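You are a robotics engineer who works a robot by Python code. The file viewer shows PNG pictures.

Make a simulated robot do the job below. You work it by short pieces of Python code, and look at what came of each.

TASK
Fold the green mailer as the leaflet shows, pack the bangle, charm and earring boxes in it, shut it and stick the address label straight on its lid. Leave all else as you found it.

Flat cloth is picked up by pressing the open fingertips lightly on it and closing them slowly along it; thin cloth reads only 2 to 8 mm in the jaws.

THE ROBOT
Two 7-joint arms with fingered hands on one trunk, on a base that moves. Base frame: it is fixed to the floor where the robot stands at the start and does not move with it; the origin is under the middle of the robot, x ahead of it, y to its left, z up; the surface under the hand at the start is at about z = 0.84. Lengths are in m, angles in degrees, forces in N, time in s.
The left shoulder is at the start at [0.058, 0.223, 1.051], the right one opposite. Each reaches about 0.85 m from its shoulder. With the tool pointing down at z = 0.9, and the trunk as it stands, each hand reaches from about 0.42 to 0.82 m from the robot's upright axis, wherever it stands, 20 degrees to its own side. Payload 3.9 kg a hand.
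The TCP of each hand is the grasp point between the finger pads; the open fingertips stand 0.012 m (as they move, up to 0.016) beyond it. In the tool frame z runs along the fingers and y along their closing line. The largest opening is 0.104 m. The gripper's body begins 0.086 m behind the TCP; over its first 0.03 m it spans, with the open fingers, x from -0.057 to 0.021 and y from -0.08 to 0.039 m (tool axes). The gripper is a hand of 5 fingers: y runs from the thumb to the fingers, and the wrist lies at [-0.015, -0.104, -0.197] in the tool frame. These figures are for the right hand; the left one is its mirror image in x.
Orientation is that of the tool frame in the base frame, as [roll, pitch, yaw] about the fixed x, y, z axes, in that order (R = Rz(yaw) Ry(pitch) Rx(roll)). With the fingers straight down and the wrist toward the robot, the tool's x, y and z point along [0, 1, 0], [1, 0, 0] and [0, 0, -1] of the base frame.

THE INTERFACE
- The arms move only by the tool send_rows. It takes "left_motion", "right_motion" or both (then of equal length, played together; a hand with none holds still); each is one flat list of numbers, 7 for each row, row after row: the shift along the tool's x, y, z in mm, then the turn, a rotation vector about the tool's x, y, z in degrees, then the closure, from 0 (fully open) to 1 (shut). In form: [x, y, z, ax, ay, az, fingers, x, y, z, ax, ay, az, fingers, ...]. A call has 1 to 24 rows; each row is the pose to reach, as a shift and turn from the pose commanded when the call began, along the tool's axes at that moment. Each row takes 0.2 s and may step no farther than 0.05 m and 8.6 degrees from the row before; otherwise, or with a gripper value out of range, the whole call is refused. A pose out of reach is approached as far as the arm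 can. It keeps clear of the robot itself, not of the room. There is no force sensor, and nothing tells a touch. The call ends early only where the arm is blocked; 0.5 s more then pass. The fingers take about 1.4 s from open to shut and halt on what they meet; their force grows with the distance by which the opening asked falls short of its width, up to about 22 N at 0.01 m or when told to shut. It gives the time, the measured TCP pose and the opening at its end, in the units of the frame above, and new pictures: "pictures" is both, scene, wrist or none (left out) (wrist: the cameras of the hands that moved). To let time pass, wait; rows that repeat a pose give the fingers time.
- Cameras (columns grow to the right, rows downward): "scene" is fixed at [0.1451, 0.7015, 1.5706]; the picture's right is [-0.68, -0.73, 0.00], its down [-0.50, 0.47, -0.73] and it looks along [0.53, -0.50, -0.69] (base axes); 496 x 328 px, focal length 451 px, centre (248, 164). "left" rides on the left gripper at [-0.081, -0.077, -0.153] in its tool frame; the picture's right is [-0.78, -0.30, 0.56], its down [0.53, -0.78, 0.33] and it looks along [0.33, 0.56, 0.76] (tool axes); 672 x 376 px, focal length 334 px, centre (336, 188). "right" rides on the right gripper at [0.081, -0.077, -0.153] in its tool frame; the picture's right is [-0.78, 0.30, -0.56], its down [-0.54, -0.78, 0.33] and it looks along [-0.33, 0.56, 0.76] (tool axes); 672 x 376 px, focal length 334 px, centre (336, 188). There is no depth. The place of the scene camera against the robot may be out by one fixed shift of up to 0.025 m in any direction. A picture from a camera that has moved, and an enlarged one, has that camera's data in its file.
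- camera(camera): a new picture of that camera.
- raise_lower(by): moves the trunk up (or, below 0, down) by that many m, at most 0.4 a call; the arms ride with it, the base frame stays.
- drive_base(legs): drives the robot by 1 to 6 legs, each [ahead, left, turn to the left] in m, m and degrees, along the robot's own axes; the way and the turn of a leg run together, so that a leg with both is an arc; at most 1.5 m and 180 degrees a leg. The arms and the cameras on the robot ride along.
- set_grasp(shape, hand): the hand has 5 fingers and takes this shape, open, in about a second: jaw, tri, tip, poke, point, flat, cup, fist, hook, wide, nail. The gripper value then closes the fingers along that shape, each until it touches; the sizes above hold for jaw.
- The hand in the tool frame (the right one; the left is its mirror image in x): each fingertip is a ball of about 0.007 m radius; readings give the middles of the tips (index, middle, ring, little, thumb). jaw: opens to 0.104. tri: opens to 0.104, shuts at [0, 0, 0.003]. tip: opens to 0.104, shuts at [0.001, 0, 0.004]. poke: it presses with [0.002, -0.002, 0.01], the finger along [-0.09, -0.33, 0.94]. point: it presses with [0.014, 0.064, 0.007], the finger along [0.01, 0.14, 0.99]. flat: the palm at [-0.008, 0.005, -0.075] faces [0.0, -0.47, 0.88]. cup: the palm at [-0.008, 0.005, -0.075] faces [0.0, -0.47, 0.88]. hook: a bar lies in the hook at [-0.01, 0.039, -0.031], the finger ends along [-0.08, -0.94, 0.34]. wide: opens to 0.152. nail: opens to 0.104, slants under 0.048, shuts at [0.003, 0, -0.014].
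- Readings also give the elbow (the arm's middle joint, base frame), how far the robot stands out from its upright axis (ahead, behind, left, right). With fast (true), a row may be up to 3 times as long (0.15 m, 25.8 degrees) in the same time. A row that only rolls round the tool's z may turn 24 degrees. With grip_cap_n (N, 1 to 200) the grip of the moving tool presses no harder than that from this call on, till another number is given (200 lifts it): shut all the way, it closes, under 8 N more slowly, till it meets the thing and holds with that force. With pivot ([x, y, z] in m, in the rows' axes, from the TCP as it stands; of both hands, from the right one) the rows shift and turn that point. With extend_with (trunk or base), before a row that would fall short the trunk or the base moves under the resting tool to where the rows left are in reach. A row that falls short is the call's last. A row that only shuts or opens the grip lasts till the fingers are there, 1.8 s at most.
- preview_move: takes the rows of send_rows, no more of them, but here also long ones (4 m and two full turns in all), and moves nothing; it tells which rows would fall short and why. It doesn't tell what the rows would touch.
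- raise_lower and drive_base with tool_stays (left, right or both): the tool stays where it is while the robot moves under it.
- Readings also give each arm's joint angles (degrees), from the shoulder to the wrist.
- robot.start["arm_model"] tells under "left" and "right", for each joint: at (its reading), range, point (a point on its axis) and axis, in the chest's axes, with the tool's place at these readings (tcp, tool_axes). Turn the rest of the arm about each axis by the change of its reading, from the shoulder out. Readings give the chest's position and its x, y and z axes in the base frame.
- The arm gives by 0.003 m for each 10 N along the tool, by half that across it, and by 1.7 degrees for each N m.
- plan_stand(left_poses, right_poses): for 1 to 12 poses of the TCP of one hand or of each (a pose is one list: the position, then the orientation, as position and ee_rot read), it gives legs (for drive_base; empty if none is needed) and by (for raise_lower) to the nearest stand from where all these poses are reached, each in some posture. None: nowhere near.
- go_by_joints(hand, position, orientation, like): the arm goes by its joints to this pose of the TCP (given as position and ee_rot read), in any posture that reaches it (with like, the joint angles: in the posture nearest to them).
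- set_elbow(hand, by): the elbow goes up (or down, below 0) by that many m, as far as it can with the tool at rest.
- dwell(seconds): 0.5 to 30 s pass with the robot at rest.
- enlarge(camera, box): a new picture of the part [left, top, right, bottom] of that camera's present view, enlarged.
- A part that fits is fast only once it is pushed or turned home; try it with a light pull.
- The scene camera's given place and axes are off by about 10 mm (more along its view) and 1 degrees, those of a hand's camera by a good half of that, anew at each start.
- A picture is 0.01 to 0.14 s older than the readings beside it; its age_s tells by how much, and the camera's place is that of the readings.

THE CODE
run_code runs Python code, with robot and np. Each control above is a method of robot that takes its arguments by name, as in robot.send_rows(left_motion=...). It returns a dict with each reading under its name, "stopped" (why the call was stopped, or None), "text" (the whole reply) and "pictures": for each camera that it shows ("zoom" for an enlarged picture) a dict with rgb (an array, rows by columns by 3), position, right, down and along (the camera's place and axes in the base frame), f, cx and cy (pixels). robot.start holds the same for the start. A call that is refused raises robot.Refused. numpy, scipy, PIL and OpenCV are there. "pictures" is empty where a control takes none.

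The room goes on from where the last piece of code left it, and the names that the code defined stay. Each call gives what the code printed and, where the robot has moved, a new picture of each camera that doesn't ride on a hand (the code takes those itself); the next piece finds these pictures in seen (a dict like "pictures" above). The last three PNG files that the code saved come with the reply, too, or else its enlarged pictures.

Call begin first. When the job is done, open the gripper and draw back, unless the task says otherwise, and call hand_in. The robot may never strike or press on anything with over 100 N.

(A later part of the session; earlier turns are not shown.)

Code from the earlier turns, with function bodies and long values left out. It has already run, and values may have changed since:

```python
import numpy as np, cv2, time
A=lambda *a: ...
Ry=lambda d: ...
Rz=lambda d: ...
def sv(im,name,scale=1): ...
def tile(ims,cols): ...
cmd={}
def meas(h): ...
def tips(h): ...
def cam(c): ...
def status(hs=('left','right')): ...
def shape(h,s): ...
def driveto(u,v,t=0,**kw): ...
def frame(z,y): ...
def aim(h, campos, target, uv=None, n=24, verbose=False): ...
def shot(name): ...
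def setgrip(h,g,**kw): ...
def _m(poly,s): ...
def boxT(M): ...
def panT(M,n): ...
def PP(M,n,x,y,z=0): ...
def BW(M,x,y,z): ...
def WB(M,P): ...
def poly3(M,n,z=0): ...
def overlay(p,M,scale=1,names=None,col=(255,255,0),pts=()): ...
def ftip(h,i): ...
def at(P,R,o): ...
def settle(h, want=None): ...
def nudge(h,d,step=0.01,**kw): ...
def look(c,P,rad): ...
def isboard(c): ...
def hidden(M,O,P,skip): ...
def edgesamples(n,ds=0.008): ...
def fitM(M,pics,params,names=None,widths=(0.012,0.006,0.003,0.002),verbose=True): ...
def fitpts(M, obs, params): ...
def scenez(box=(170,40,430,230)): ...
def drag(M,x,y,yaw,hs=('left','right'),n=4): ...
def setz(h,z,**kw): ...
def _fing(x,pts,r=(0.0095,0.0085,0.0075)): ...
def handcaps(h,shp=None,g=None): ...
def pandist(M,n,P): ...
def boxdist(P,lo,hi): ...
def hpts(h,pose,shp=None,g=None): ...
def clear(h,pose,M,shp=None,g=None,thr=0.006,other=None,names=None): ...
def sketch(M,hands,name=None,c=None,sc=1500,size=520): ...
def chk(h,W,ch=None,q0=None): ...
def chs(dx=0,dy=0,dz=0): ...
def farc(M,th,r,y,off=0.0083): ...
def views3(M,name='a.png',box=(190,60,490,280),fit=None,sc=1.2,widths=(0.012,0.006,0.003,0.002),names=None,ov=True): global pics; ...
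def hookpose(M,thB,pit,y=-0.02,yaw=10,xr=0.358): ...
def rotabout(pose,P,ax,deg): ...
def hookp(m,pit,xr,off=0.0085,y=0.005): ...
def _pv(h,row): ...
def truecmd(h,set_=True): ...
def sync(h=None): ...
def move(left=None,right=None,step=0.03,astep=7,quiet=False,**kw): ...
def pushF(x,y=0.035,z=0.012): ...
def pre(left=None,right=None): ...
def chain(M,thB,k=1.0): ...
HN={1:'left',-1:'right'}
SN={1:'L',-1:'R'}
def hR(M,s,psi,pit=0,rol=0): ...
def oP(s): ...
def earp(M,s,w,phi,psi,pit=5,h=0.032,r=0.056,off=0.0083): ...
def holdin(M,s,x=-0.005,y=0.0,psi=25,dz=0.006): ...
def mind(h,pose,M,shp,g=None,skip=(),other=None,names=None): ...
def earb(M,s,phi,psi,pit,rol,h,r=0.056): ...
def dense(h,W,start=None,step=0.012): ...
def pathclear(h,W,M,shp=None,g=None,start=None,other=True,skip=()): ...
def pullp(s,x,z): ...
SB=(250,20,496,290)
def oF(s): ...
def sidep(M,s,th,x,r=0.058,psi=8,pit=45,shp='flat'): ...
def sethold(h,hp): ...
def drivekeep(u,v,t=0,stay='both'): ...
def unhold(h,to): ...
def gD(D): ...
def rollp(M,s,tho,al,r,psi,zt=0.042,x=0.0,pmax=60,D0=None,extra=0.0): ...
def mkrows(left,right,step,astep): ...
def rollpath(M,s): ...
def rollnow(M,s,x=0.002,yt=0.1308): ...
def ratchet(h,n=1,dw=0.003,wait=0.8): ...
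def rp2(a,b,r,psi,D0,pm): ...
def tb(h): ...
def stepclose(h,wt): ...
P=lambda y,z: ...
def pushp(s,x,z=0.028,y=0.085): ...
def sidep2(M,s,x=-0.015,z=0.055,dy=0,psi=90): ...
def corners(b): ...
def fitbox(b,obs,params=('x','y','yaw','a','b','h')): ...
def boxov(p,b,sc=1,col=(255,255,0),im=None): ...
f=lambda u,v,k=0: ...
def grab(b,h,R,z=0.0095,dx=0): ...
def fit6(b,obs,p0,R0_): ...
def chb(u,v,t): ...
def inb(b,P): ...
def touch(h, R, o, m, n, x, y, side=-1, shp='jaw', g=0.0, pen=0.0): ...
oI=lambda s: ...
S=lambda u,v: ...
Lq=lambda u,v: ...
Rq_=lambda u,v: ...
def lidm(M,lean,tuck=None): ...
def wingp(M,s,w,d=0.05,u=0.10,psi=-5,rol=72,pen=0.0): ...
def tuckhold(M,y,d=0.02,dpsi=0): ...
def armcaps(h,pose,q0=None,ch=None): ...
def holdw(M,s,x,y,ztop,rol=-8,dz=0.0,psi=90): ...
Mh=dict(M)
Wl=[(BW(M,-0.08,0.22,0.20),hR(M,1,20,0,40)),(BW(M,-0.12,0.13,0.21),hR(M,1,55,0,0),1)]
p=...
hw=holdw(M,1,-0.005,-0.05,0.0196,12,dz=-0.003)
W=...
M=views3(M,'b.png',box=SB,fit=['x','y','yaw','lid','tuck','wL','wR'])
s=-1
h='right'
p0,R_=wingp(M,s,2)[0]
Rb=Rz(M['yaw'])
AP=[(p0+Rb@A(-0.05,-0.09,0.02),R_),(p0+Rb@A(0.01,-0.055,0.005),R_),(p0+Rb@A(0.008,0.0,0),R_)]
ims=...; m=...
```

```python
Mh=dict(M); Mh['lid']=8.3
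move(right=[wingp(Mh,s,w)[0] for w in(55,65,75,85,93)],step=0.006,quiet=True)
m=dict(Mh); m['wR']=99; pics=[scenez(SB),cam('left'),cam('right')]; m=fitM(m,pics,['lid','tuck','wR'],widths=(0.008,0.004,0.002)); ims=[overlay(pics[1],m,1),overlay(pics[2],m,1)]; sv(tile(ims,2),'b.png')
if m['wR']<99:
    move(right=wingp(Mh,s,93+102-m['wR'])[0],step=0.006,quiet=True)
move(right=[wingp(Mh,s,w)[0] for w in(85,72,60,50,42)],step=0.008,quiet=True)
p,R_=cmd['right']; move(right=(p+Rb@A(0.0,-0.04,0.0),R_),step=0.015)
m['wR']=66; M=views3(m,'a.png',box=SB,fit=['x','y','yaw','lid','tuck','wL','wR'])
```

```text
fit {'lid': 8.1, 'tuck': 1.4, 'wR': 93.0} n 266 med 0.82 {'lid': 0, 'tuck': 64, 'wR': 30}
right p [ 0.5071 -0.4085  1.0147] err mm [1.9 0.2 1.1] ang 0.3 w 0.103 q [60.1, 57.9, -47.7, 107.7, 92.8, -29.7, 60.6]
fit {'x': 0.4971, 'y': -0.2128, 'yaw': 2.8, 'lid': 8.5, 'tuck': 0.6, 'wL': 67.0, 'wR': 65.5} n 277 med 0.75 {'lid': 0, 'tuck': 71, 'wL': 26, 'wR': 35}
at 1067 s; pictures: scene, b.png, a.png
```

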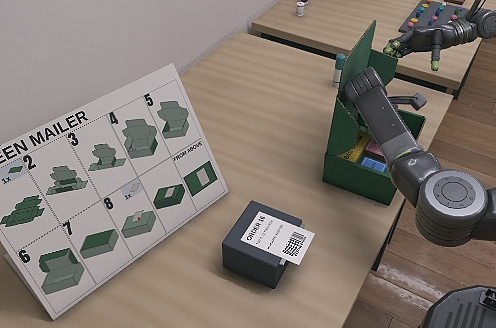

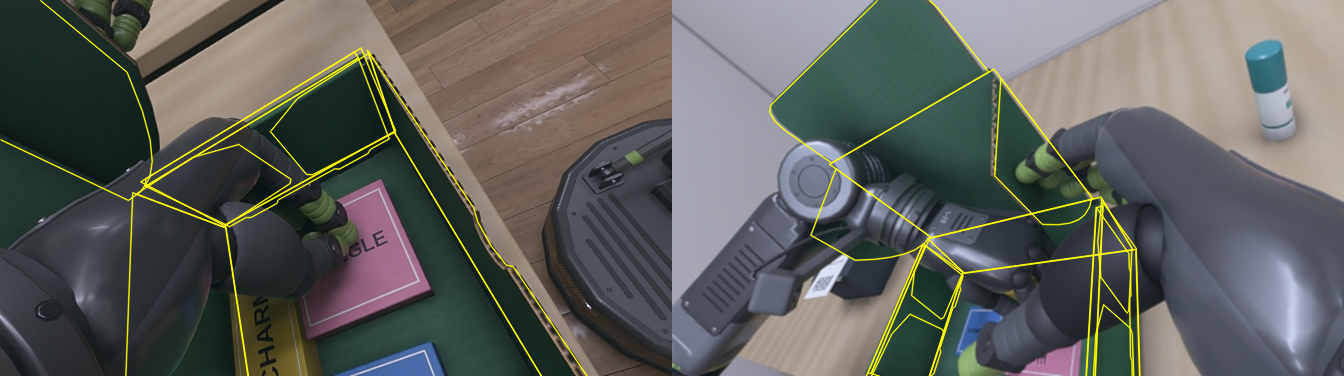

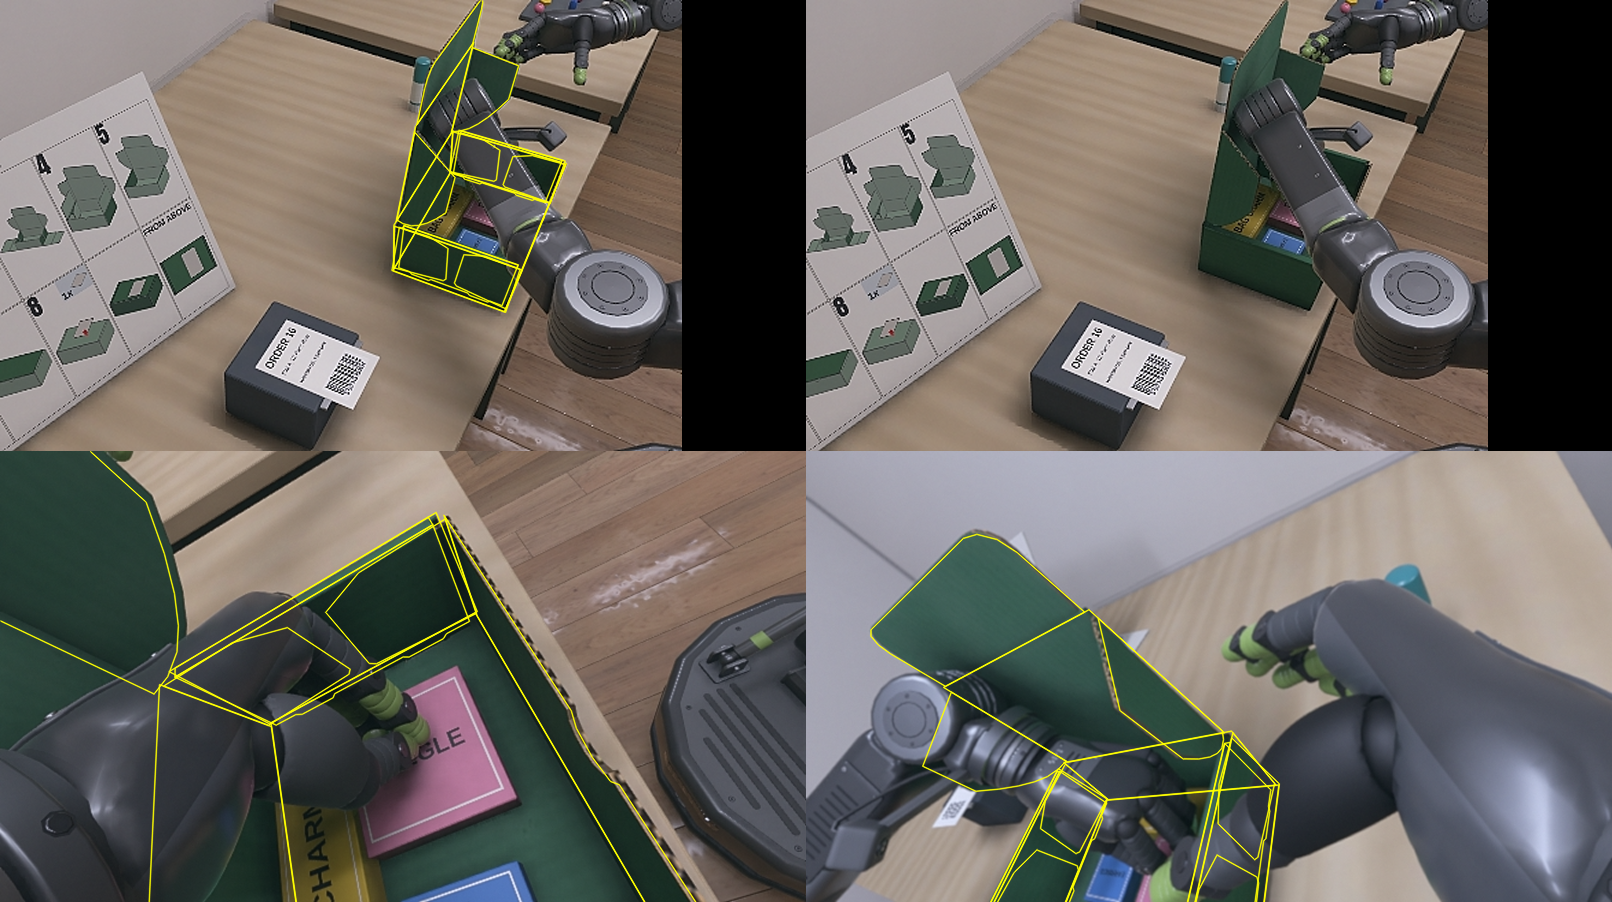

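```python
W=[holdw(M,1,-0.005,-0.05,0.0196,11,dz=0.008),holdw(M,1,-0.008,-0.045,0.0196,3,dz=0.03),holdw(M,1,-0.025,-0.035,0.0196,0,dz=0.10),(BW(M,-0.08,0.04,0.18),hR(M,1,65,0)),(BW(M,-0.13,0.10,0.20),hR(M,1,20,0,30))]
pathclear('left',W[2:],M,start=W[1]); pre(left=W); move(left=W,step=0.02,astep=5)
M=views3(M,'b.png',box=SB,fit=['x','y','yaw','lid','tuck','wL','wR','B','F'])
def anvil(M,u=0.115,y=0.01,psi=-50,up=8):
    R=Rz(M['yaw'])@Ry(-up)@Rz(-M['yaw'])@hR(M,1,psi,0,90); return touch('left',R,oP(1),M,'lid',0.1537+u,y,side=1,shp='point')
def tuckp(M,t,r=0.052,y=0.0,psi=20,pit=5):
    m=dict(M); m['tuck']=t; return touch('right',hR(M,-1,psi,pit),oP(-1),m,'tuck',0.3027+r,y,shp='point'),m
ch_=chb(-0.10,-0.21,0)
an=anvil(M); oth=hpts('left',an,'point',0); print(np.round(WB(M,an[0]+an[1]@oP(1)),3)); chk('left',[(an[0]+A(-0.05,0,0),an[1]),an],ch_,q0=[60,60,-50,120,40,-30,110])
Ws=[]
for t in(0,30,60,90,105):
    p,m=tuckp(M,t); Ws.append(p); print(t,np.round(WB(M,p[0]+p[1]@oP(-1)),3),clear('right',p,m,'point',0,thr=0.015,other=oth),clear('left',an,m,'point',0,thr=0.012))
chk('right',Ws,ch_,q0=[100,30,-60,90,70,-90,40])
sketch(m,[oth,hpts('right',p,'point',0)],'a.png',c=BW(M,-0.05,0,0.2),sc=900,size=500);
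```

```text
path clearance 26.3 mm tuck wrist
left p [ 0.362  -0.1189  1.0418] err mm [-0.5  0.4  0.1] ang 0.2 w 0.0001 q [100.4, 71.7, -70.1, 126.0, 100.2, -62.2, 50.6]
fit {'x': 0.4988, 'y': -0.2139, 'yaw': 2.8, 'lid': 1.8, 'tuck': 3.3, 'wL': 65.5, 'wR': 64.6, 'B': 88.1, 'F': 84.8} n 419 med 0.90 {'F': 30, 'B': 0, 'lid': 0, 'tuck': 73, 'wL': 46, 'wR': 55}
[0.071 0.01  0.194]
   [ 0.483 -0.252  1.016] [ 48.   9. -58. 107. -45. -71. 153.] 
   [ 0.533 -0.252  1.016] [ 53.   8. -56.  97. -43. -64. 157.] 
0 [0.137 0.    0.28 ] {'tuck': 'mid1:0 mid2:2 th1:2'} {'lid': 'idx2:-0 idx1:9'}
30 [ 0.06  -0.     0.277] {'tuck': 'idx2:0 idx1:5 mid1:7'} {'lid': 'idx2:-0 idx1:9'}
60 [ 0.038 -0.     0.261] {'tuck': 'idx2:0 idx1:10 th2:15'} {'lid': 'idx2:-0 idx1:9'}
90 [0.027 0.    0.236] {'tuck': 'idx2:-0 idx1:12'} {'lid': 'idx2:-0 idx1:9'}
105 [0.027 0.    0.222] {'tuck': 'idx2:-0 idx1:12', 'hand': 'idx2:6'} {'lid': 'idx2:-0 idx1:9'}
   [ 0.583 -0.245  1.115] [109.   9. -63.  51.  67. -80.  17.] 
   [ 0.505 -0.249  1.112] [106.  19. -62.  78.  67. -87.  32.] 
   [ 0.483 -0.25   1.096] [104.  22. -62.  86.  67. -88.  37.] 
   [ 0.472 -0.25   1.071] [101.  24. -63.  91.  66. -87.  40.] 
   [ 0.472 -0.25   1.058] [100.  25. -64.  93.  65. -86.  41.]
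at 1074 s; pictures: scene, b.png, a.png
```

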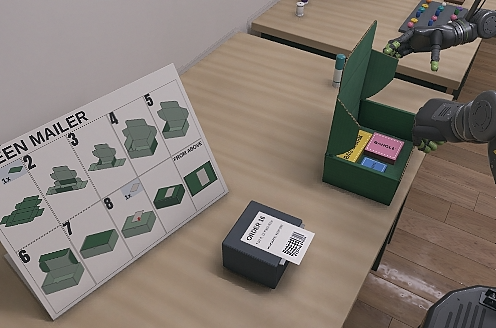

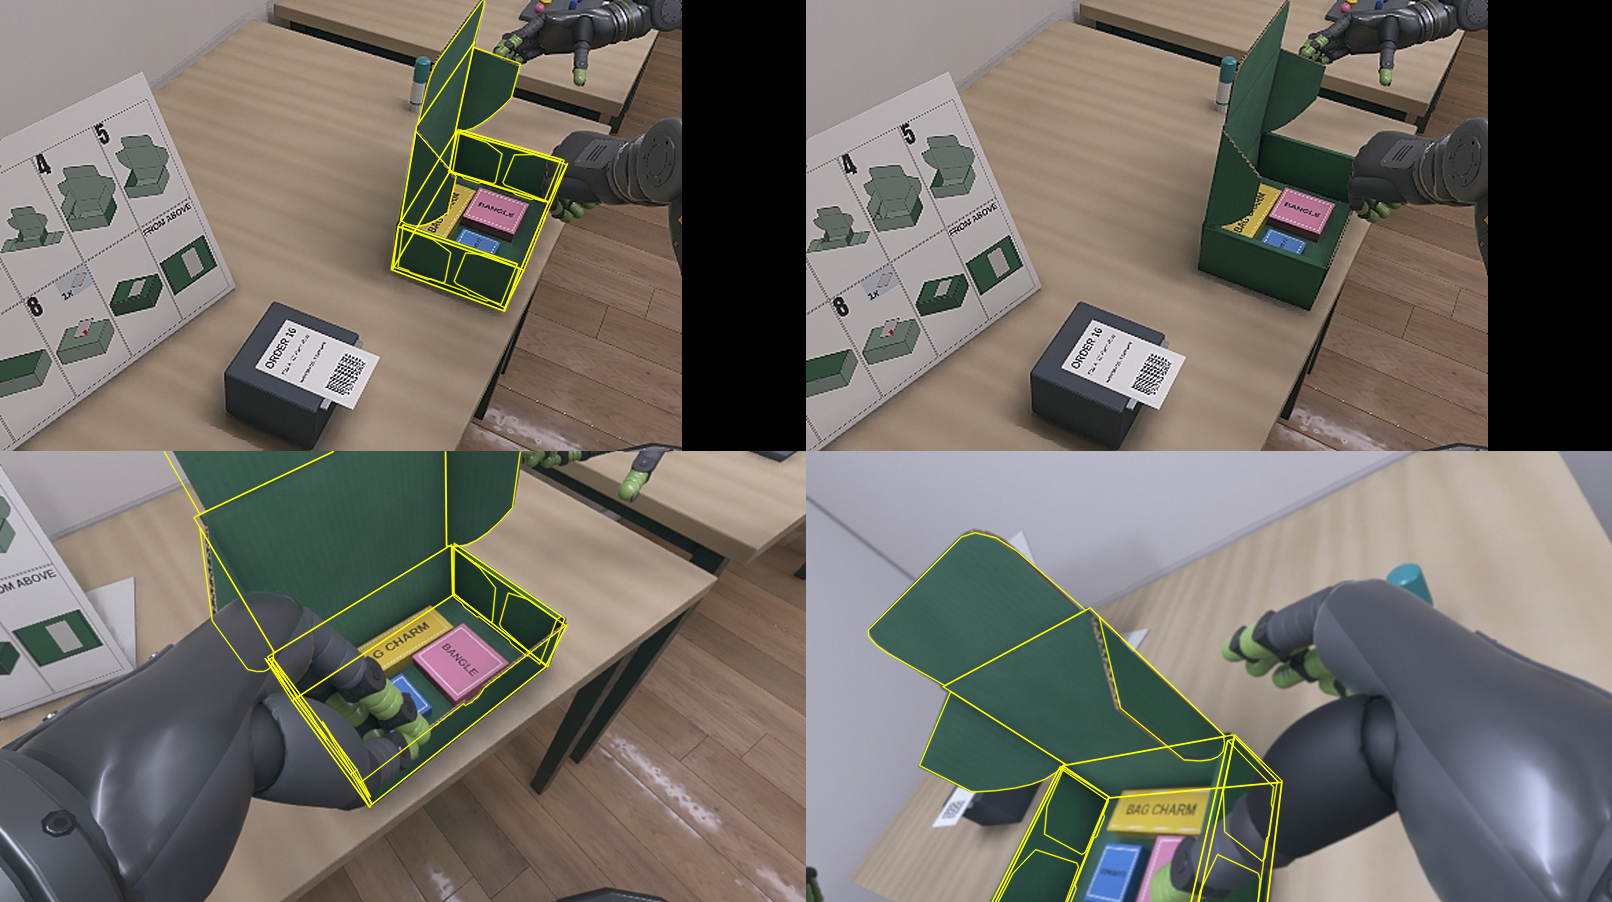

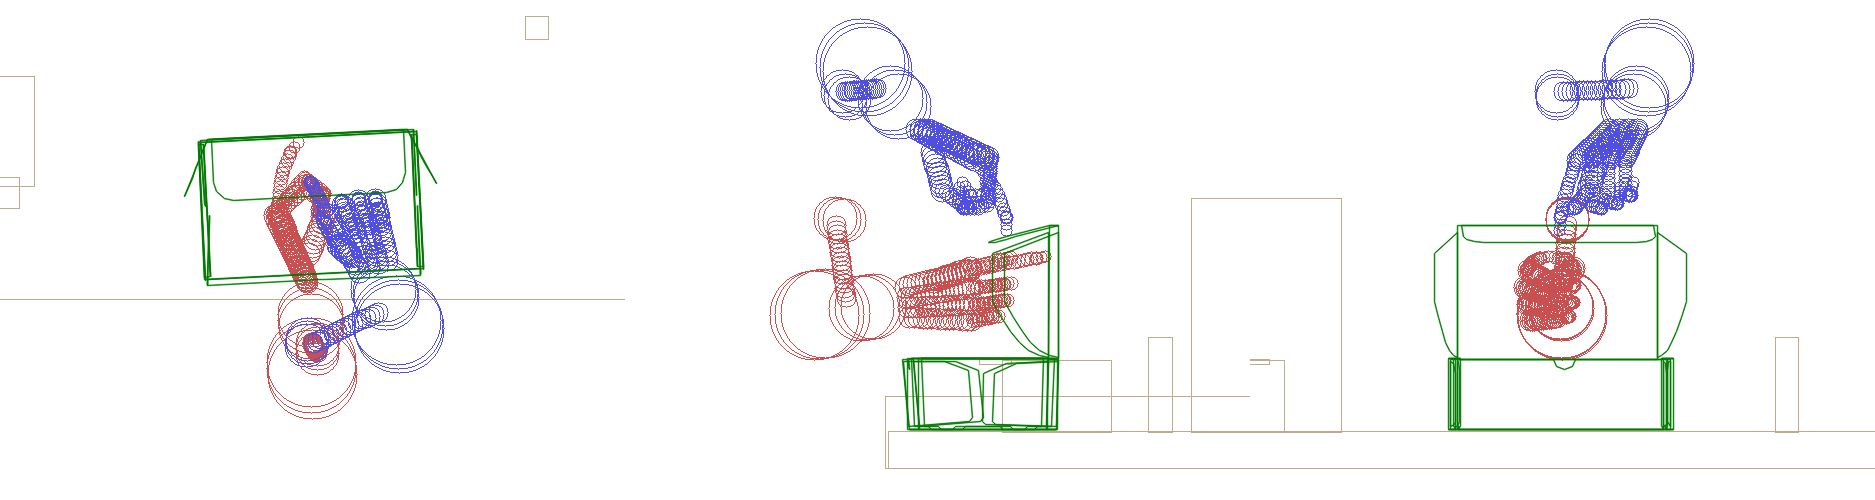

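```python
M['B']=86; M['lid']=4.2; M['x']=0.4978
def anvil(M,u=0.113,y=0.005,psi=-30,up=6,rol=80):
    R=Rz(M['yaw'])@Ry(-up)@Rz(-M['yaw'])@hR(M,1,psi,0,rol); return touch('left',R,oP(1),M,'lid',0.1537+u,y,side=1,shp='point')
def tuckp(M,t,y=0.0,psi=20,pit=0):
    r=np.interp(t,[0,40,105],[0.060,0.056,0.054])
    m=dict(M); m['tuck']=t; return touch('right',hR(M,-1,psi,pit),oP(-1),m,'tuck',0.3027+r,y,shp='point'),m
ch_=chb(-0.10,-0.24,0)
an=anvil(M); oth=hpts('left',an,'point',0); print(np.round(WB(M,an[0]+an[1]@oP(1)),3)); chk('left',[(BW(M,-0.13,0.10,0.20),hR(M,1,0,0,50)),(an[0]+A(-0.08,0.02,0),an[1]),(an[0]+A(-0.03,0,0),an[1]),an],ch_)
Ws=[]
for t in(0,15,30,60,90,107):
    p,m=tuckp(M,t); Ws.append(p); print(t,np.round(WB(M,p[0]+p[1]@oP(-1)),3),clear('right',p,m,'point',0,thr=0.015,other=oth),clear('left',an,m,'point',0,thr=0.012))
chk('right',Ws,ch_,q0=[100,30,-60,90,70,-90,40]);
```

```text
[0.073 0.005 0.192]
   [ 0.363 -0.12   1.042] [ 93.  68. -70. 127.  80. -48.  85.] 
   [ 0.438 -0.218  1.014] [ 50.  34. -51. 128.  -8. -60. 138.] 
   [ 0.488 -0.238  1.014] [ 54.  28. -52. 116.  -7. -55. 137.] 
   [ 0.518 -0.238  1.014] [ 56.  27. -52. 110.  -5. -51. 137.] 
0 [ 0.09  -0.     0.288] {'tuck': 'idx1:0 idx2:1 mid1:13'} {'lid': 'idx2:-0 idx1:6'}
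15 [ 0.074 -0.     0.286] {'tuck': 'idx2:-0 idx1:2 mid1:13'} {'lid': 'idx2:-0 idx1:6'}
30 [0.059 0.    0.281] {'tuck': 'idx2:-0 idx1:6 mid1:13'} {'lid': 'idx2:-0 idx1:6'}
60 [0.037 0.    0.262] {'tuck': 'idx2:-0 idx1:11'} {'lid': 'idx2:-0 idx1:6'}
90 [ 0.027 -0.     0.235] {'tuck': 'idx2:-0 idx1:12'} {'lid': 'idx2:-0 idx1:6'}
107 [ 0.027 -0.     0.219] {'tuck': 'idx2:-0 idx1:12', 'hand': 'idx2:2 idx1:14'} {'lid': 'idx2:-0 idx1:6', 'tuck': 'palm:2 idx0:2 th1:4'}
   [ 0.534 -0.247  1.129] [111.   7. -63.  56.  69. -88.  24.] 
   [ 0.518 -0.248  1.127] [110.  10. -63.  62.  69. -90.  27.] 
   [ 0.504 -0.249  1.122] [109.  12. -63.  68.  69. -91.  31.] 
   [ 0.481 -0.25   1.103] [107.  15. -63.  77.  69. -92.  36.] 
   [ 0.471 -0.25   1.076] [104.  17. -64.  83.  68. -91.  39.] 
   [ 0.471 -0.25   1.06 ] [102.  18. -64.  85.  67. -90.  40.]
at 1074 s; pictures: none, as the robot has not moved
```

```python
an=anvil(M,u=0.108,rol=85,up=8); oth=hpts('left',an,'point',0); print(clear('left',an,tuckp(M,107)[1],'point',0,thr=0.015))
Wr=[(BW(M,-0.03,-0.26,0.22),hR(M,-1,10,0,45)),(BW(M,-0.08,-0.20,0.30),hR(M,-1,20,0,0))]
pathclear('right',Wr,M); pre(right=Wr); move(right=Wr)
driveto(-0.10,-0.24,0)
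shape('right','point'); shape('left','point')
Wl=[(BW(M,-0.15,0.08,0.20),hR(M,1,0,0,50)),(an[0]+A(-0.09,0.015,0),an[1]),(an[0]+A(-0.02,0,0),an[1])]
pathclear('left',Wl,M); pre(left=Wl+[an]); move(left=Wl); move(left=an,step=0.006)
p0,R_=tuckp(M,2)[0]
Wr=[(p0+A(-0.08,-0.05,0.06),R_),(p0+A(0.006,0,0.04),R_),(p0+A(0.007,0,0),R_)]
pathclear('right',Wr,M); pre(right=Wr+[tuckp(M,t)[0] for t in(30,60,90,107)]); move(right=Wr,step=0.025)
m=views3(M,'a.png',box=SB,fit=['x','y','yaw','lid','tuck']); print(tb('left')[0],tb('right')[0])
```

```text
{'lid': 'idx2:-0 idx1:6', 'tuck': 'th1:13 palm:14 th2:14'}
path clearance 61.0 mm wR idx2
right p [ 0.4298 -0.4171  1.1419] err mm [2.  0.5 0.2] ang 0.2 w 0.103 q [109.1, 40.1, -58.4, 104.2, 84.5, -98.3, 40.3]
left true-cmd mm [-0.3  0.3  0.2] deg 0.08
right true-cmd mm [-0.1 -0.2  0.3] deg 0.11
base [-0.1051 -0.2407  0.2   ] None
path clearance 20.0 mm lid idx2
left p [ 0.4992 -0.24    1.0082] err mm [ 0.2 -0.7  1.5] ang 0.2 w 0.096 q [51.0, 27.1, -54.0, 109.7, -19.3, -45.0, 147.7]
left p [ 0.517  -0.2411  1.0074] err mm [-2.  -1.9  0.7] ang 0.0 w 0.096 q [52.1, 25.6, -53.5, 105.4, -18.9, -42.4, 147.5]
path clearance 8.4 mm tuck idx1
right p [ 0.5396 -0.2464  1.1292] err mm [1.1 0.9 0.3] ang 0.2 w 0.096 q [110.5, 7.4, -65.4, 53.9, 71.0, -85.3, 22.2]
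fit {'x': 0.4996, 'y': -0.2115, 'yaw': 3.2, 'lid': 3.2, 'tuck': 1.3} n 355 med 0.98 {'lid': 0, 'tuck': 81}
[0.0703, 0.0019, 0.187] [0.0945, 0.0001, 0.2872]
at 1090 s; pictures: scene, a.png
```

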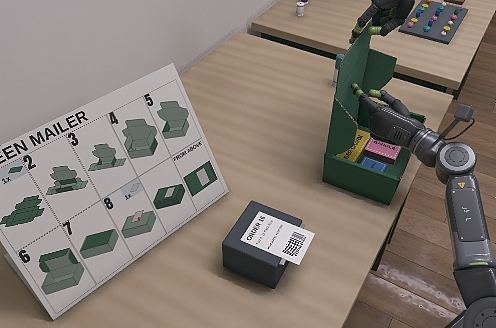

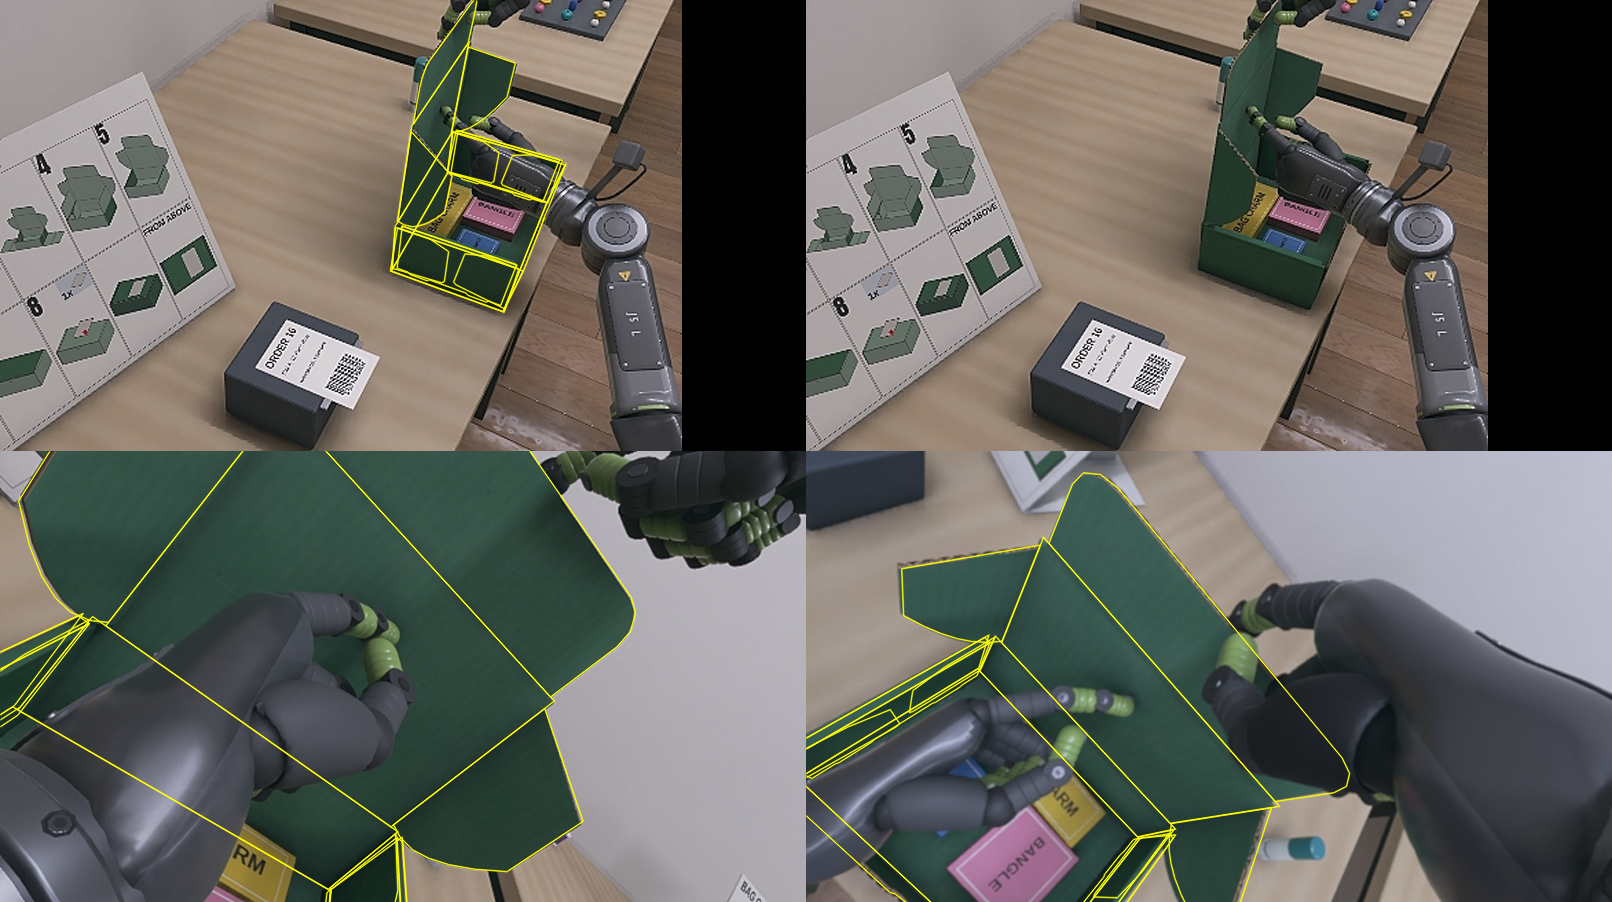

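```python
M=m; ims=[]
for ts in((10,20,30,45),(55,65,75)):
    move(right=[tuckp(M,t)[0] for t in ts],step=0.006,quiet=True)
    m=dict(m); m['tuck']=ts[-1]; pics=[scenez((250,0,496,220)),cam('left'),cam('right')]
    m=fitM(m,pics,['x','y','yaw','lid','tuck'],widths=(0.012,0.006,0.003,0.002)); ims+=[overlay(pics[0],m,1.0),overlay(pics[1],m,0.9),overlay(pics[2],m,0.9)]
sv(tile(ims,3),'a.png'); status()
```

```text
fit {'x': 0.5235, 'y': -0.2108, 'yaw': 5.2, 'lid': 16.7, 'tuck': 14.4} n 353 med 0.74 {'lid': 0, 'tuck': 55}
fit {'x': 0.526, 'y': -0.2096, 'yaw': 5.4, 'lid': 17.7, 'tuck': 71.9} n 301 med 0.79 {'lid': 0, 'tuck': 24}
left p [ 0.5176 -0.2409  1.0064] err mm [-1.3 -1.7 -0.3] ang 0.1 w 0.0002 q [51.7, 25.4, -53.4, 105.1, -19.5, -42.1, 147.8]
right p [ 0.4782 -0.2467  1.0933] err mm [-0.9  1.   2. ] ang 0.8 w 0.0959 q [105.9, 17.0, -67.7, 79.1, 70.9, -86.5, 37.1]
at 1094 s; pictures: scene, a.png
```

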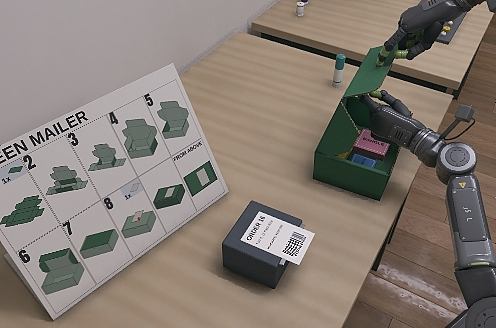

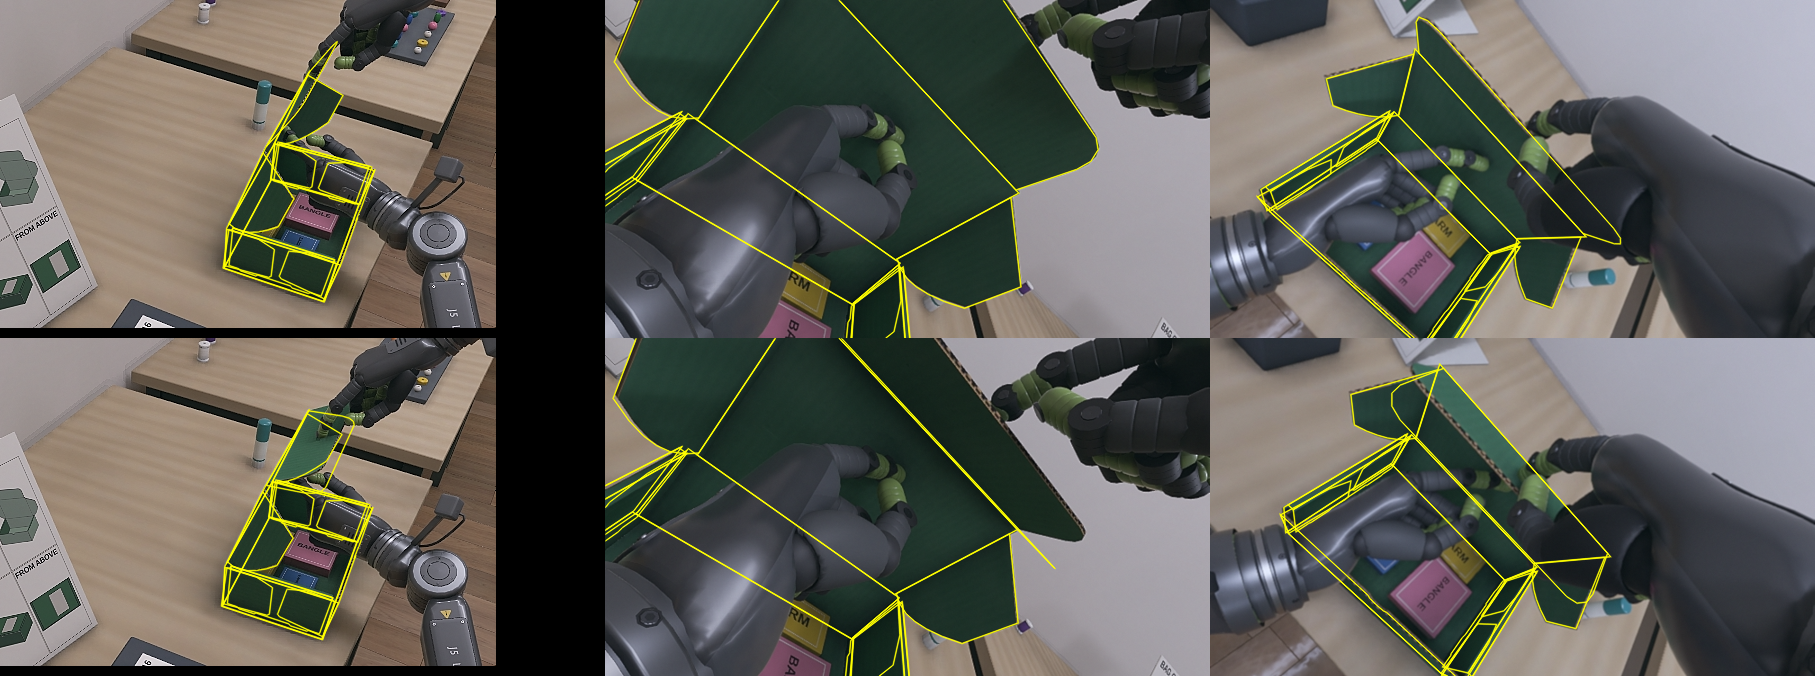

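```python
m['tuck']=48; m=fitM(m,pics,['x','y','yaw','lid','tuck','wL','wR'],widths=(0.008,0.004,0.002)); M=m
print(tb('left')[0],tb('right')[0],[round(float(pandist(M,n,tips(h)[:1])[0]-0.007),4) for h,n in(('left','lid'),('right','tuck'))])
oth=hpts('left',meas('left'),'point',0)
for t in(60,80,95,105):
    p,mm=tuckp(M,t); print(t,np.round(WB(M,p[0]+p[1]@oP(-1)),3),clear('right',p,mm,'point',0,thr=0.012,other=oth),clear('left',meas('left'),mm,'point',0,thr=0.012))
sv(tile([overlay(pics[0],M,1.0),overlay(pics[1],M,0.9),overlay(pics[2],M,0.9)],3),'a.png')
```

```text
fit {'x': 0.5261, 'y': -0.2098, 'yaw': 5.4, 'lid': 17.7, 'tuck': 48.2, 'wL': 65.7, 'wR': 64.2} n 369 med 0.74 {'lid': 0, 'tuck': 81, 'wL': 53, 'wR': 43}
[0.0427, -0.0023, 0.1867] [0.0023, -0.0003, 0.2526] [0.0038, -0.0031]
60 [-0.005  0.     0.246] {'tuck': 'idx2:-0'} {'lid': 'idx2:4 idx1:8'}
80 [-0.009 -0.     0.228] {'tuck': 'idx2:0'} {'lid': 'idx2:4 idx1:8'}
95 [-0.008  0.     0.213] {'tuck': 'idx2:0 idx1:12', 'hand': 'idx2:5'} {'lid': 'idx2:4 idx1:8', 'tuck': 'palm:7 th1:9 th2:10'}
105 [-0.005  0.     0.204] {'tuck': 'idx2:-0 idx1:11', 'hand': 'idx2:-5 idx1:7'} {'lid': 'idx2:4 idx1:8', 'tuck': 'th1:-3 palm:-2 th2:-2'}
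at 1094 s; pictures: a.png
```

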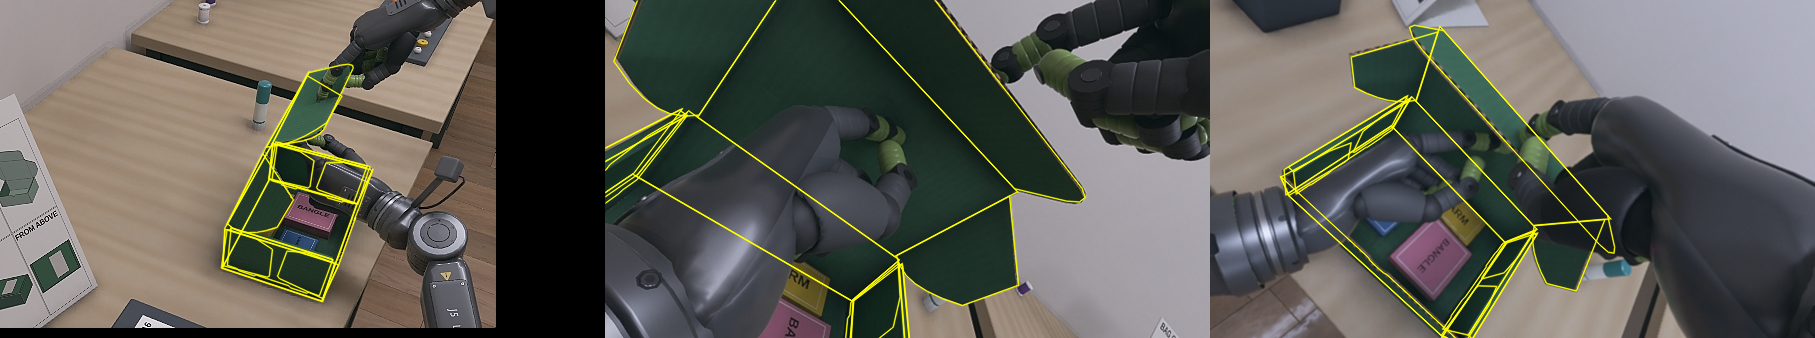

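```python
Ma=dict(M); Ma['x']-=0.0033
move(right=[tuckp(Ma,t)[0] for t in(55,65,75,85)],step=0.005,quiet=True)
m=dict(M); m['tuck']=85; pics=[scenez((250,0,496,220)),cam('left'),cam('right')]
m=fitM(m,pics,['x','y','yaw','lid','tuck'],widths=(0.012,0.006,0.003,0.002)); ims=[overlay(pics[0],m,1.0),overlay(pics[1],m,0.9),overlay(pics[2],m,0.9)]
ok=abs(m['x']-M['x'])<0.004 and abs(m['lid']-M['lid'])<3
if ok:
    d=panT(M,'lid')[0][:,0]; move(left=(cmd['left'][0]-d*0.015,None),step=0.004,quiet=True)
    move(right=[tuckp(Ma,t)[0] for t in(92,99,106)],step=0.004,quiet=True)
    m['tuck']=105; pics=[scenez((250,0,496,220)),cam('left'),cam('right')]
    m=fitM(m,pics,['x','y','yaw','lid','tuck'],widths=(0.008,0.004,0.002)); ims+=[overlay(pics[0],m,1.0),overlay(pics[1],m,0.9),overlay(pics[2],m,0.9)]
sv(tile(ims,3),'a.png'); status()
```

```text
fit {'x': 0.5278, 'y': -0.2094, 'yaw': 5.6, 'lid': 19.0, 'tuck': 82.1} n 339 med 0.78 {'lid': 0, 'tuck': 81}
fit {'x': 0.5271, 'y': -0.2078, 'yaw': 5.9, 'lid': 17.2, 'tuck': 102.9} n 311 med 0.81 {'lid': 0, 'tuck': 73}
left p [ 0.521  -0.2396  0.9919] err mm [-1.5 -0.7 -0.2] ang 0.1 w 0.0959 q [50.0, 24.9, -52.8, 103.2, -21.5, -39.8, 148.5]
right p [ 0.4654 -0.2498  1.0471] err mm [-1.1  0.6  2.5] ang 0.5 w 0.0959 q [100.3, 20.6, -68.5, 87.4, 68.4, -84.1, 38.9]
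at 1099 s; pictures: scene, a.png
```

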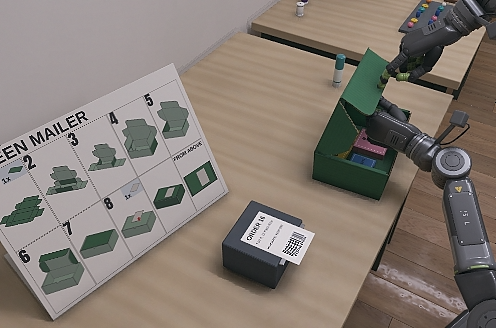

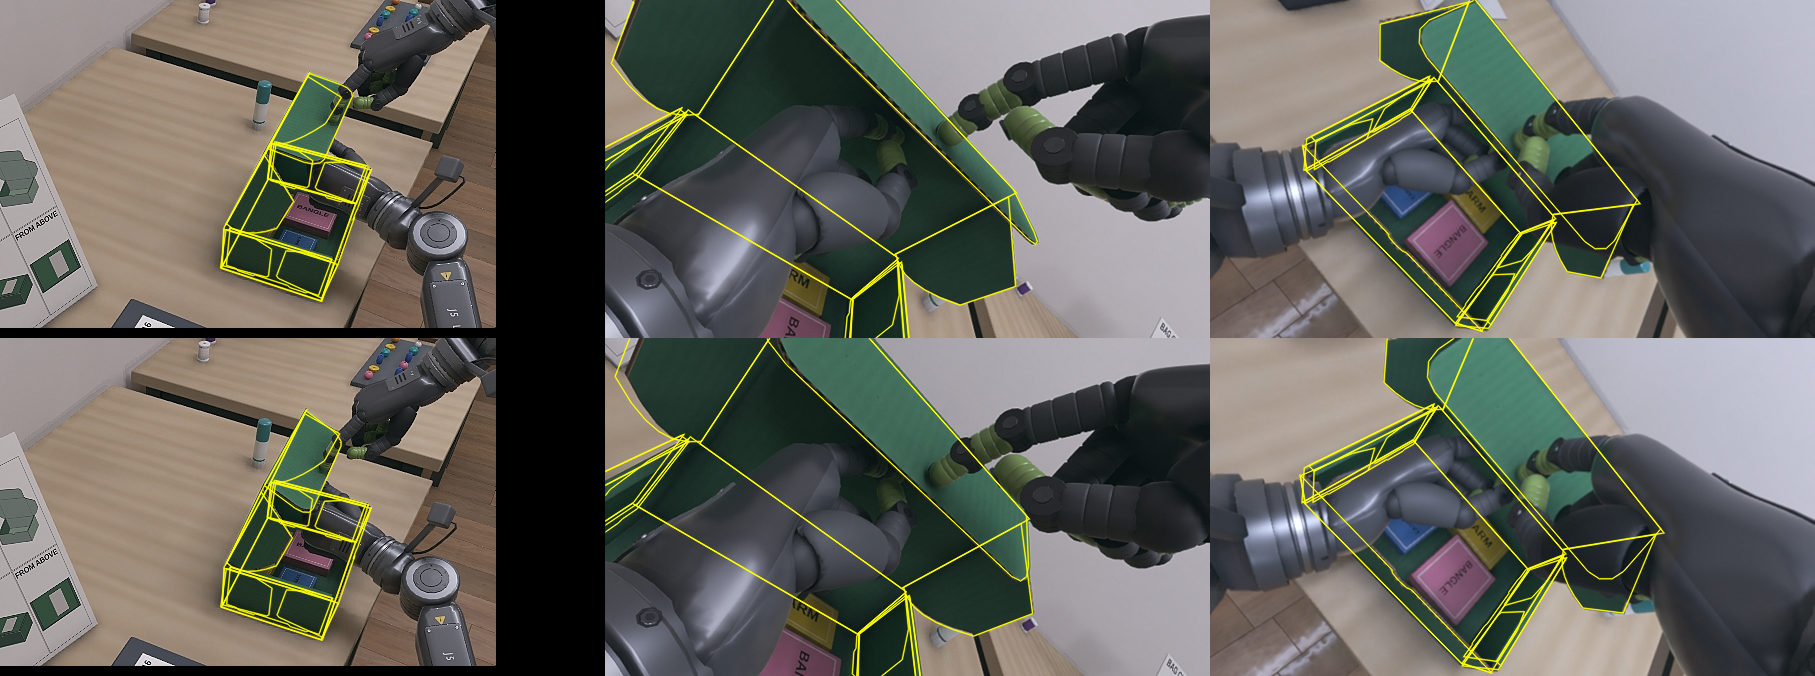

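```python
M=m; Ma=dict(M); Ma['x']-=0.0033
move(right=[tuckp(Ma,t)[0] for t in(95,85,75,65,55)],step=0.008,quiet=True)
p,R_=cmd['right']; move(right=[(p+A(-0.015,0,0.025),R_),(BW(M,-0.12,-0.16,0.27),hR(M,-1,25,0,20))],step=0.02)
p,R_=cmd['left']; M['tuck']=66
Wl=[(p+A(-0.03,0.0,0),R_),(p+A(-0.10,0.02,0.0),R_),(BW(M,-0.16,0.14,0.19),hR(M,1,-10,0,65))]
pathclear('left',Wl[1:],M,start=Wl[0]); pre(left=Wl); move(left=Wl,step=0.02)
M=views3(M,'a.png',box=(250,0,496,220),fit=['x','y','yaw','lid','tuck','wL','wR','F'])
```

```text
right p [ 0.4257 -0.3787  1.1108] err mm [ 1.7  0.5 -0.9] ang 0.2 w 0.0 q [97.1, 40.8, -52.3, 88.6, 94.3, -87.0, 25.3]
path clearance 16.8 mm F palm
left p [ 0.3522 -0.0843  1.0309] err mm [-1.4  0.5 -0.8] ang 0.2 w 0.0959 q [66.4, 78.7, -55.7, 136.3, 52.0, -34.2, 114.2]
fit {'x': 0.5282, 'y': -0.2098, 'yaw': 6.0, 'lid': 9.5, 'tuck': 69.1, 'wL': 72.8, 'wR': 60.0, 'F': 85.0} n 441 med 1.00 {'F': 68, 'lid': 0, 'tuck': 88, 'wL': 46, 'wR': 47}
at 1107 s; pictures: scene, a.png
```

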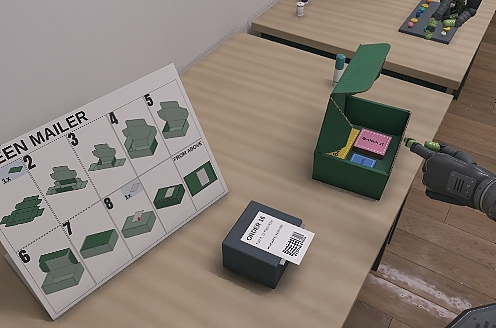

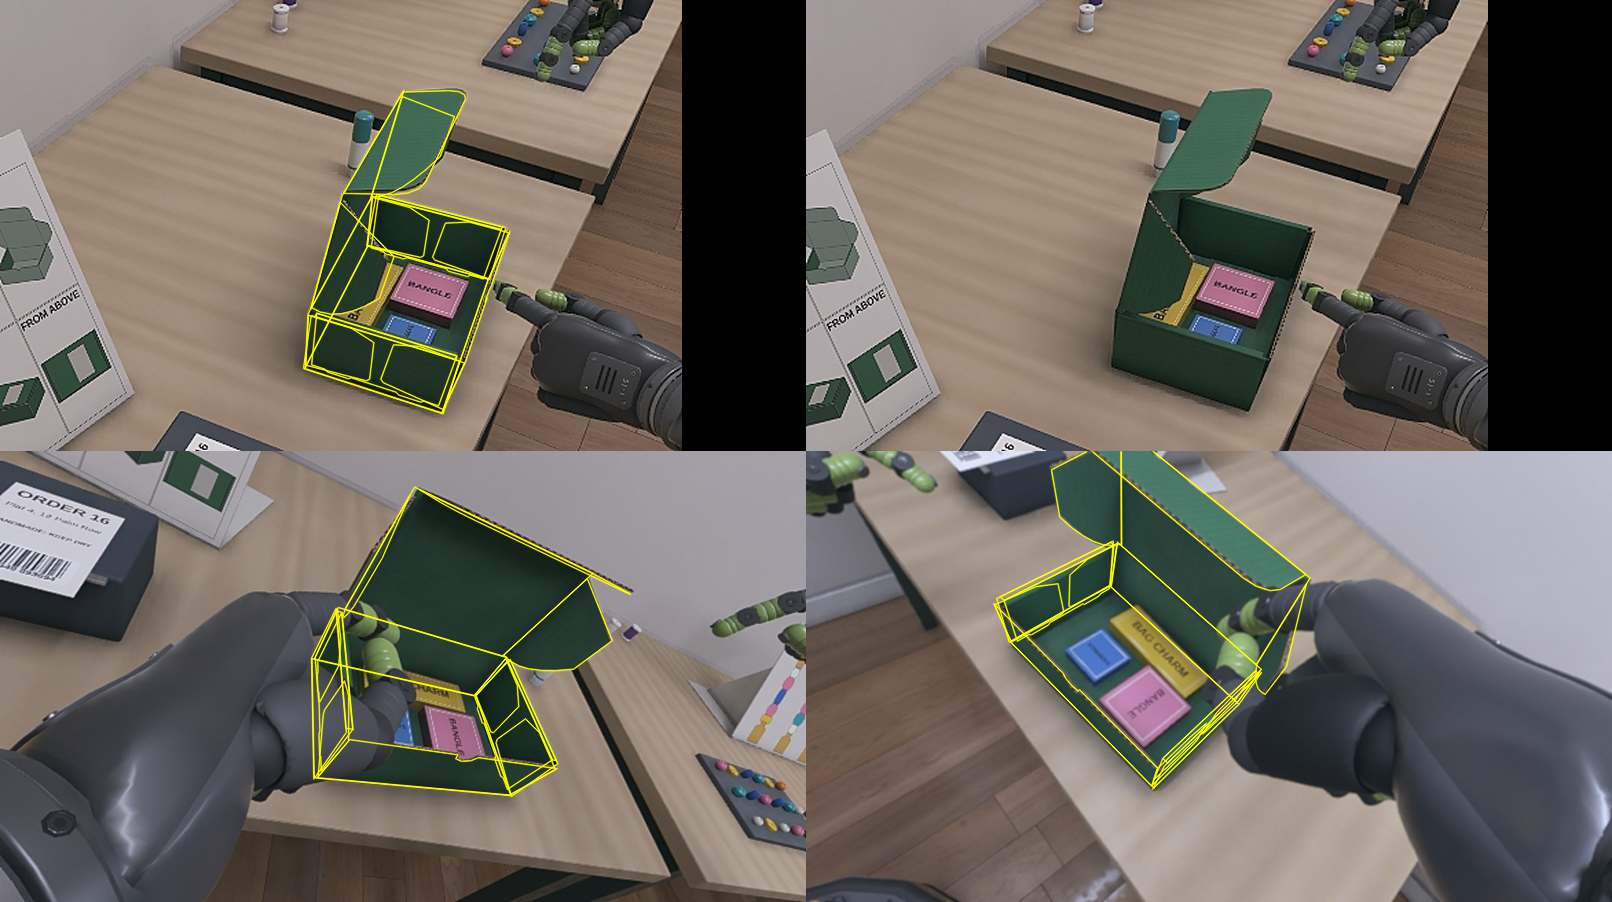

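```python
M['wL']=66; M['wR']=65
def wq(M,s,w,lid=None,d=0.046,u=0.105,psi=-8,rol=72):
    m=dict(M); m['w'+SN[s]]=w
    if lid is not None: m['lid']=lid
    return touch(HN[s],hR(M,s,psi,0,rol),oP(s),m,'w'+SN[s],0.1537+u,s*(0.111+d),shp='point'),m
ch_=chb(-0.06,-0.272,6)
for s in(1,-1):
    h=HN[s]; Ws=[]
    for w,l in((62,9.5),(80,9.5),(96,9.5),(96,25),(96,40),(96,56)):
        p,m=wq(M,s,w,l); Ws.append(p); print(w,l,np.round(WB(M,p[0]+p[1]@oP(s)),3),clear(h,p,m,'point',0,thr=0.015))
    chk(h,Ws,ch_,q0=[65,60,-55,110,80,-30,70])
```

```text
62 9.5 [0.035 0.14  0.18 ] {'wL': 'idx2:0 th2:10 idx1:10'}
80 9.5 [0.028 0.127 0.179] {'wL': 'idx2:0 idx1:11'}
96 9.5 [0.025 0.114 0.179] {'wL': 'idx2:0 idx1:12'}
96 25 [0.001 0.114 0.16 ] {'wL': 'idx2:0 idx1:12'}
96 40 [-0.018  0.114  0.136] {'wL': 'idx2:-0 idx1:12'}
96 56 [-0.03   0.114  0.107] {'wL': 'idx2:0 idx1:12'}
   [ 0.485 -0.079  1.008] [ 64.  60. -53. 110.  80. -26.  76.] 
   [ 0.48  -0.093  1.007] [ 63.  60. -52. 112.  74. -27.  82.] 
   [ 0.478 -0.106  1.007] [ 62.  58. -52. 113.  69. -28.  86.] 
   [ 0.454 -0.108  0.988] [ 57.  61. -50. 118.  63. -26.  91.] 
   [ 0.436 -0.11   0.964] [ 51.  62. -49. 121.  57. -24.  94.] 
   [ 0.424 -0.111  0.935] [ 44.  62. -48. 122.  52. -21.  96.] 
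62 9.5 [ 0.035 -0.14   0.18 ] {'wR': 'idx2:0 th2:10 idx1:10'}
80 9.5 [ 0.028 -0.127  0.179] {'wR': 'idx2:0 idx1:11'}
96 9.5 [ 0.025 -0.114  0.179] {'wR': 'idx2:-0 idx1:12'}
96 25 [ 0.001 -0.114  0.16 ] {'wR': 'idx2:0 idx1:12'}
96 40 [-0.018 -0.114  0.136] {'wR': 'idx2:0 idx1:12'}
96 56 [-0.03  -0.114  0.107] {'wR': 'idx2:-0 idx1:12'}
   [ 0.513 -0.347  1.008] [ 63.  60. -52. 111.  76. -27.  80.] 
   [ 0.505 -0.335  1.007] [ 62.  59. -52. 113.  70. -28.  86.] 
   [ 0.501 -0.322  1.007] [ 62.  57. -51. 114.  65. -29.  89.] 
   [ 0.477 -0.325  0.988] [ 56.  60. -49. 119.  59. -28.  94.] 
   [ 0.458 -0.327  0.964] [ 50.  61. -48. 122.  54. -25.  97.] 
   [ 0.446 -0.328  0.935] [ 43.  61. -47. 123.  48. -22.  99.]
at 1107 s; pictures: none, as the robot has not moved
```

```python
Rb=Rz(M['yaw']); M0=dict(M)
def stand(s,dy,dx=0): p,R=wq(M,s,62)[0]; return (p+Rb@A(dx,s*dy,0),R)
Wl=[stand(1,0.05,-0.09)]; Wr=[(BW(M,-0.12,-0.22,0.22),hR(M,-1,10,0,45)),stand(-1,0.05,-0.09)]
pathclear('left',Wl,M); pathclear('right',Wr,M); pre(left=Wl,right=Wr); move(left=Wl,right=Wr)
drivekeep(-0.06,-0.272,6)
Wl=[stand(1,0.03),stand(1,0.012)]; Wr=[stand(-1,0.03),stand(-1,0.012)]
pathclear('left',Wl,M); pathclear('right',Wr,M); pre(left=Wl,right=Wr); move(left=Wl,right=Wr,step=0.02)
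M=views3(M,'a.png',box=(250,20,496,240),fit=['x','y','yaw','lid','tuck','wL','wR','F']); print(tb('left')[0],tb('right')[0])
```

```text
path clearance 74.1 mm wL idx2
path clearance 72.4 mm tuck idx2
left p [ 0.3908 -0.0398  1.0084] err mm [ 0.2 -1.1  0.6] ang 0.1 w 0.0959 q [63.4, 81.8, -62.1, 123.8, 69.0, -13.1, 94.1]
right p [ 0.4297 -0.4049  1.0072] err mm [ 0.7  0.8 -0.6] ang 0.1 w 0.0 q [52.4, 63.5, -41.5, 108.5, 103.1, -30.2, 50.5]
left true-cmd mm [ 2.5  0.1 -0.7] deg 0.07
right true-cmd mm [ 0.8 -0.3 -0.6] deg 0.13
base [-0.057 -0.27   5.8  ] None
path clearance 14.2 mm wL idx2
path clearance 13.3 mm wR idx2
left p [ 0.4824 -0.0676  1.0075] err mm [-1.7 -0.4 -0.3] ang 0.3 w 0.0959 q [70.7, 64.2, -65.4, 109.1, 84.8, -18.9, 74.1]
right p [ 0.5149 -0.3582  1.0077] err mm [ 0.3  0.4 -0.1] ang 0.3 w 0.0 q [55.2, 58.3, -44.2, 108.6, 81.2, -29.2, 70.9]
fit {'x': 0.5282, 'y': -0.2114, 'yaw': 5.9, 'lid': 9.9, 'tuck': 68.0, 'wL': 65.2, 'wR': 63.0, 'F': 86.8} n 359 med 0.80 {'F': 21, 'lid': 0, 'tuck': 39, 'wL': 50, 'wR': 40}
[0.0325, 0.1518, 0.1793] [0.0343, -0.1495, 0.1796]
at 1117 s; pictures: scene, a.png
```

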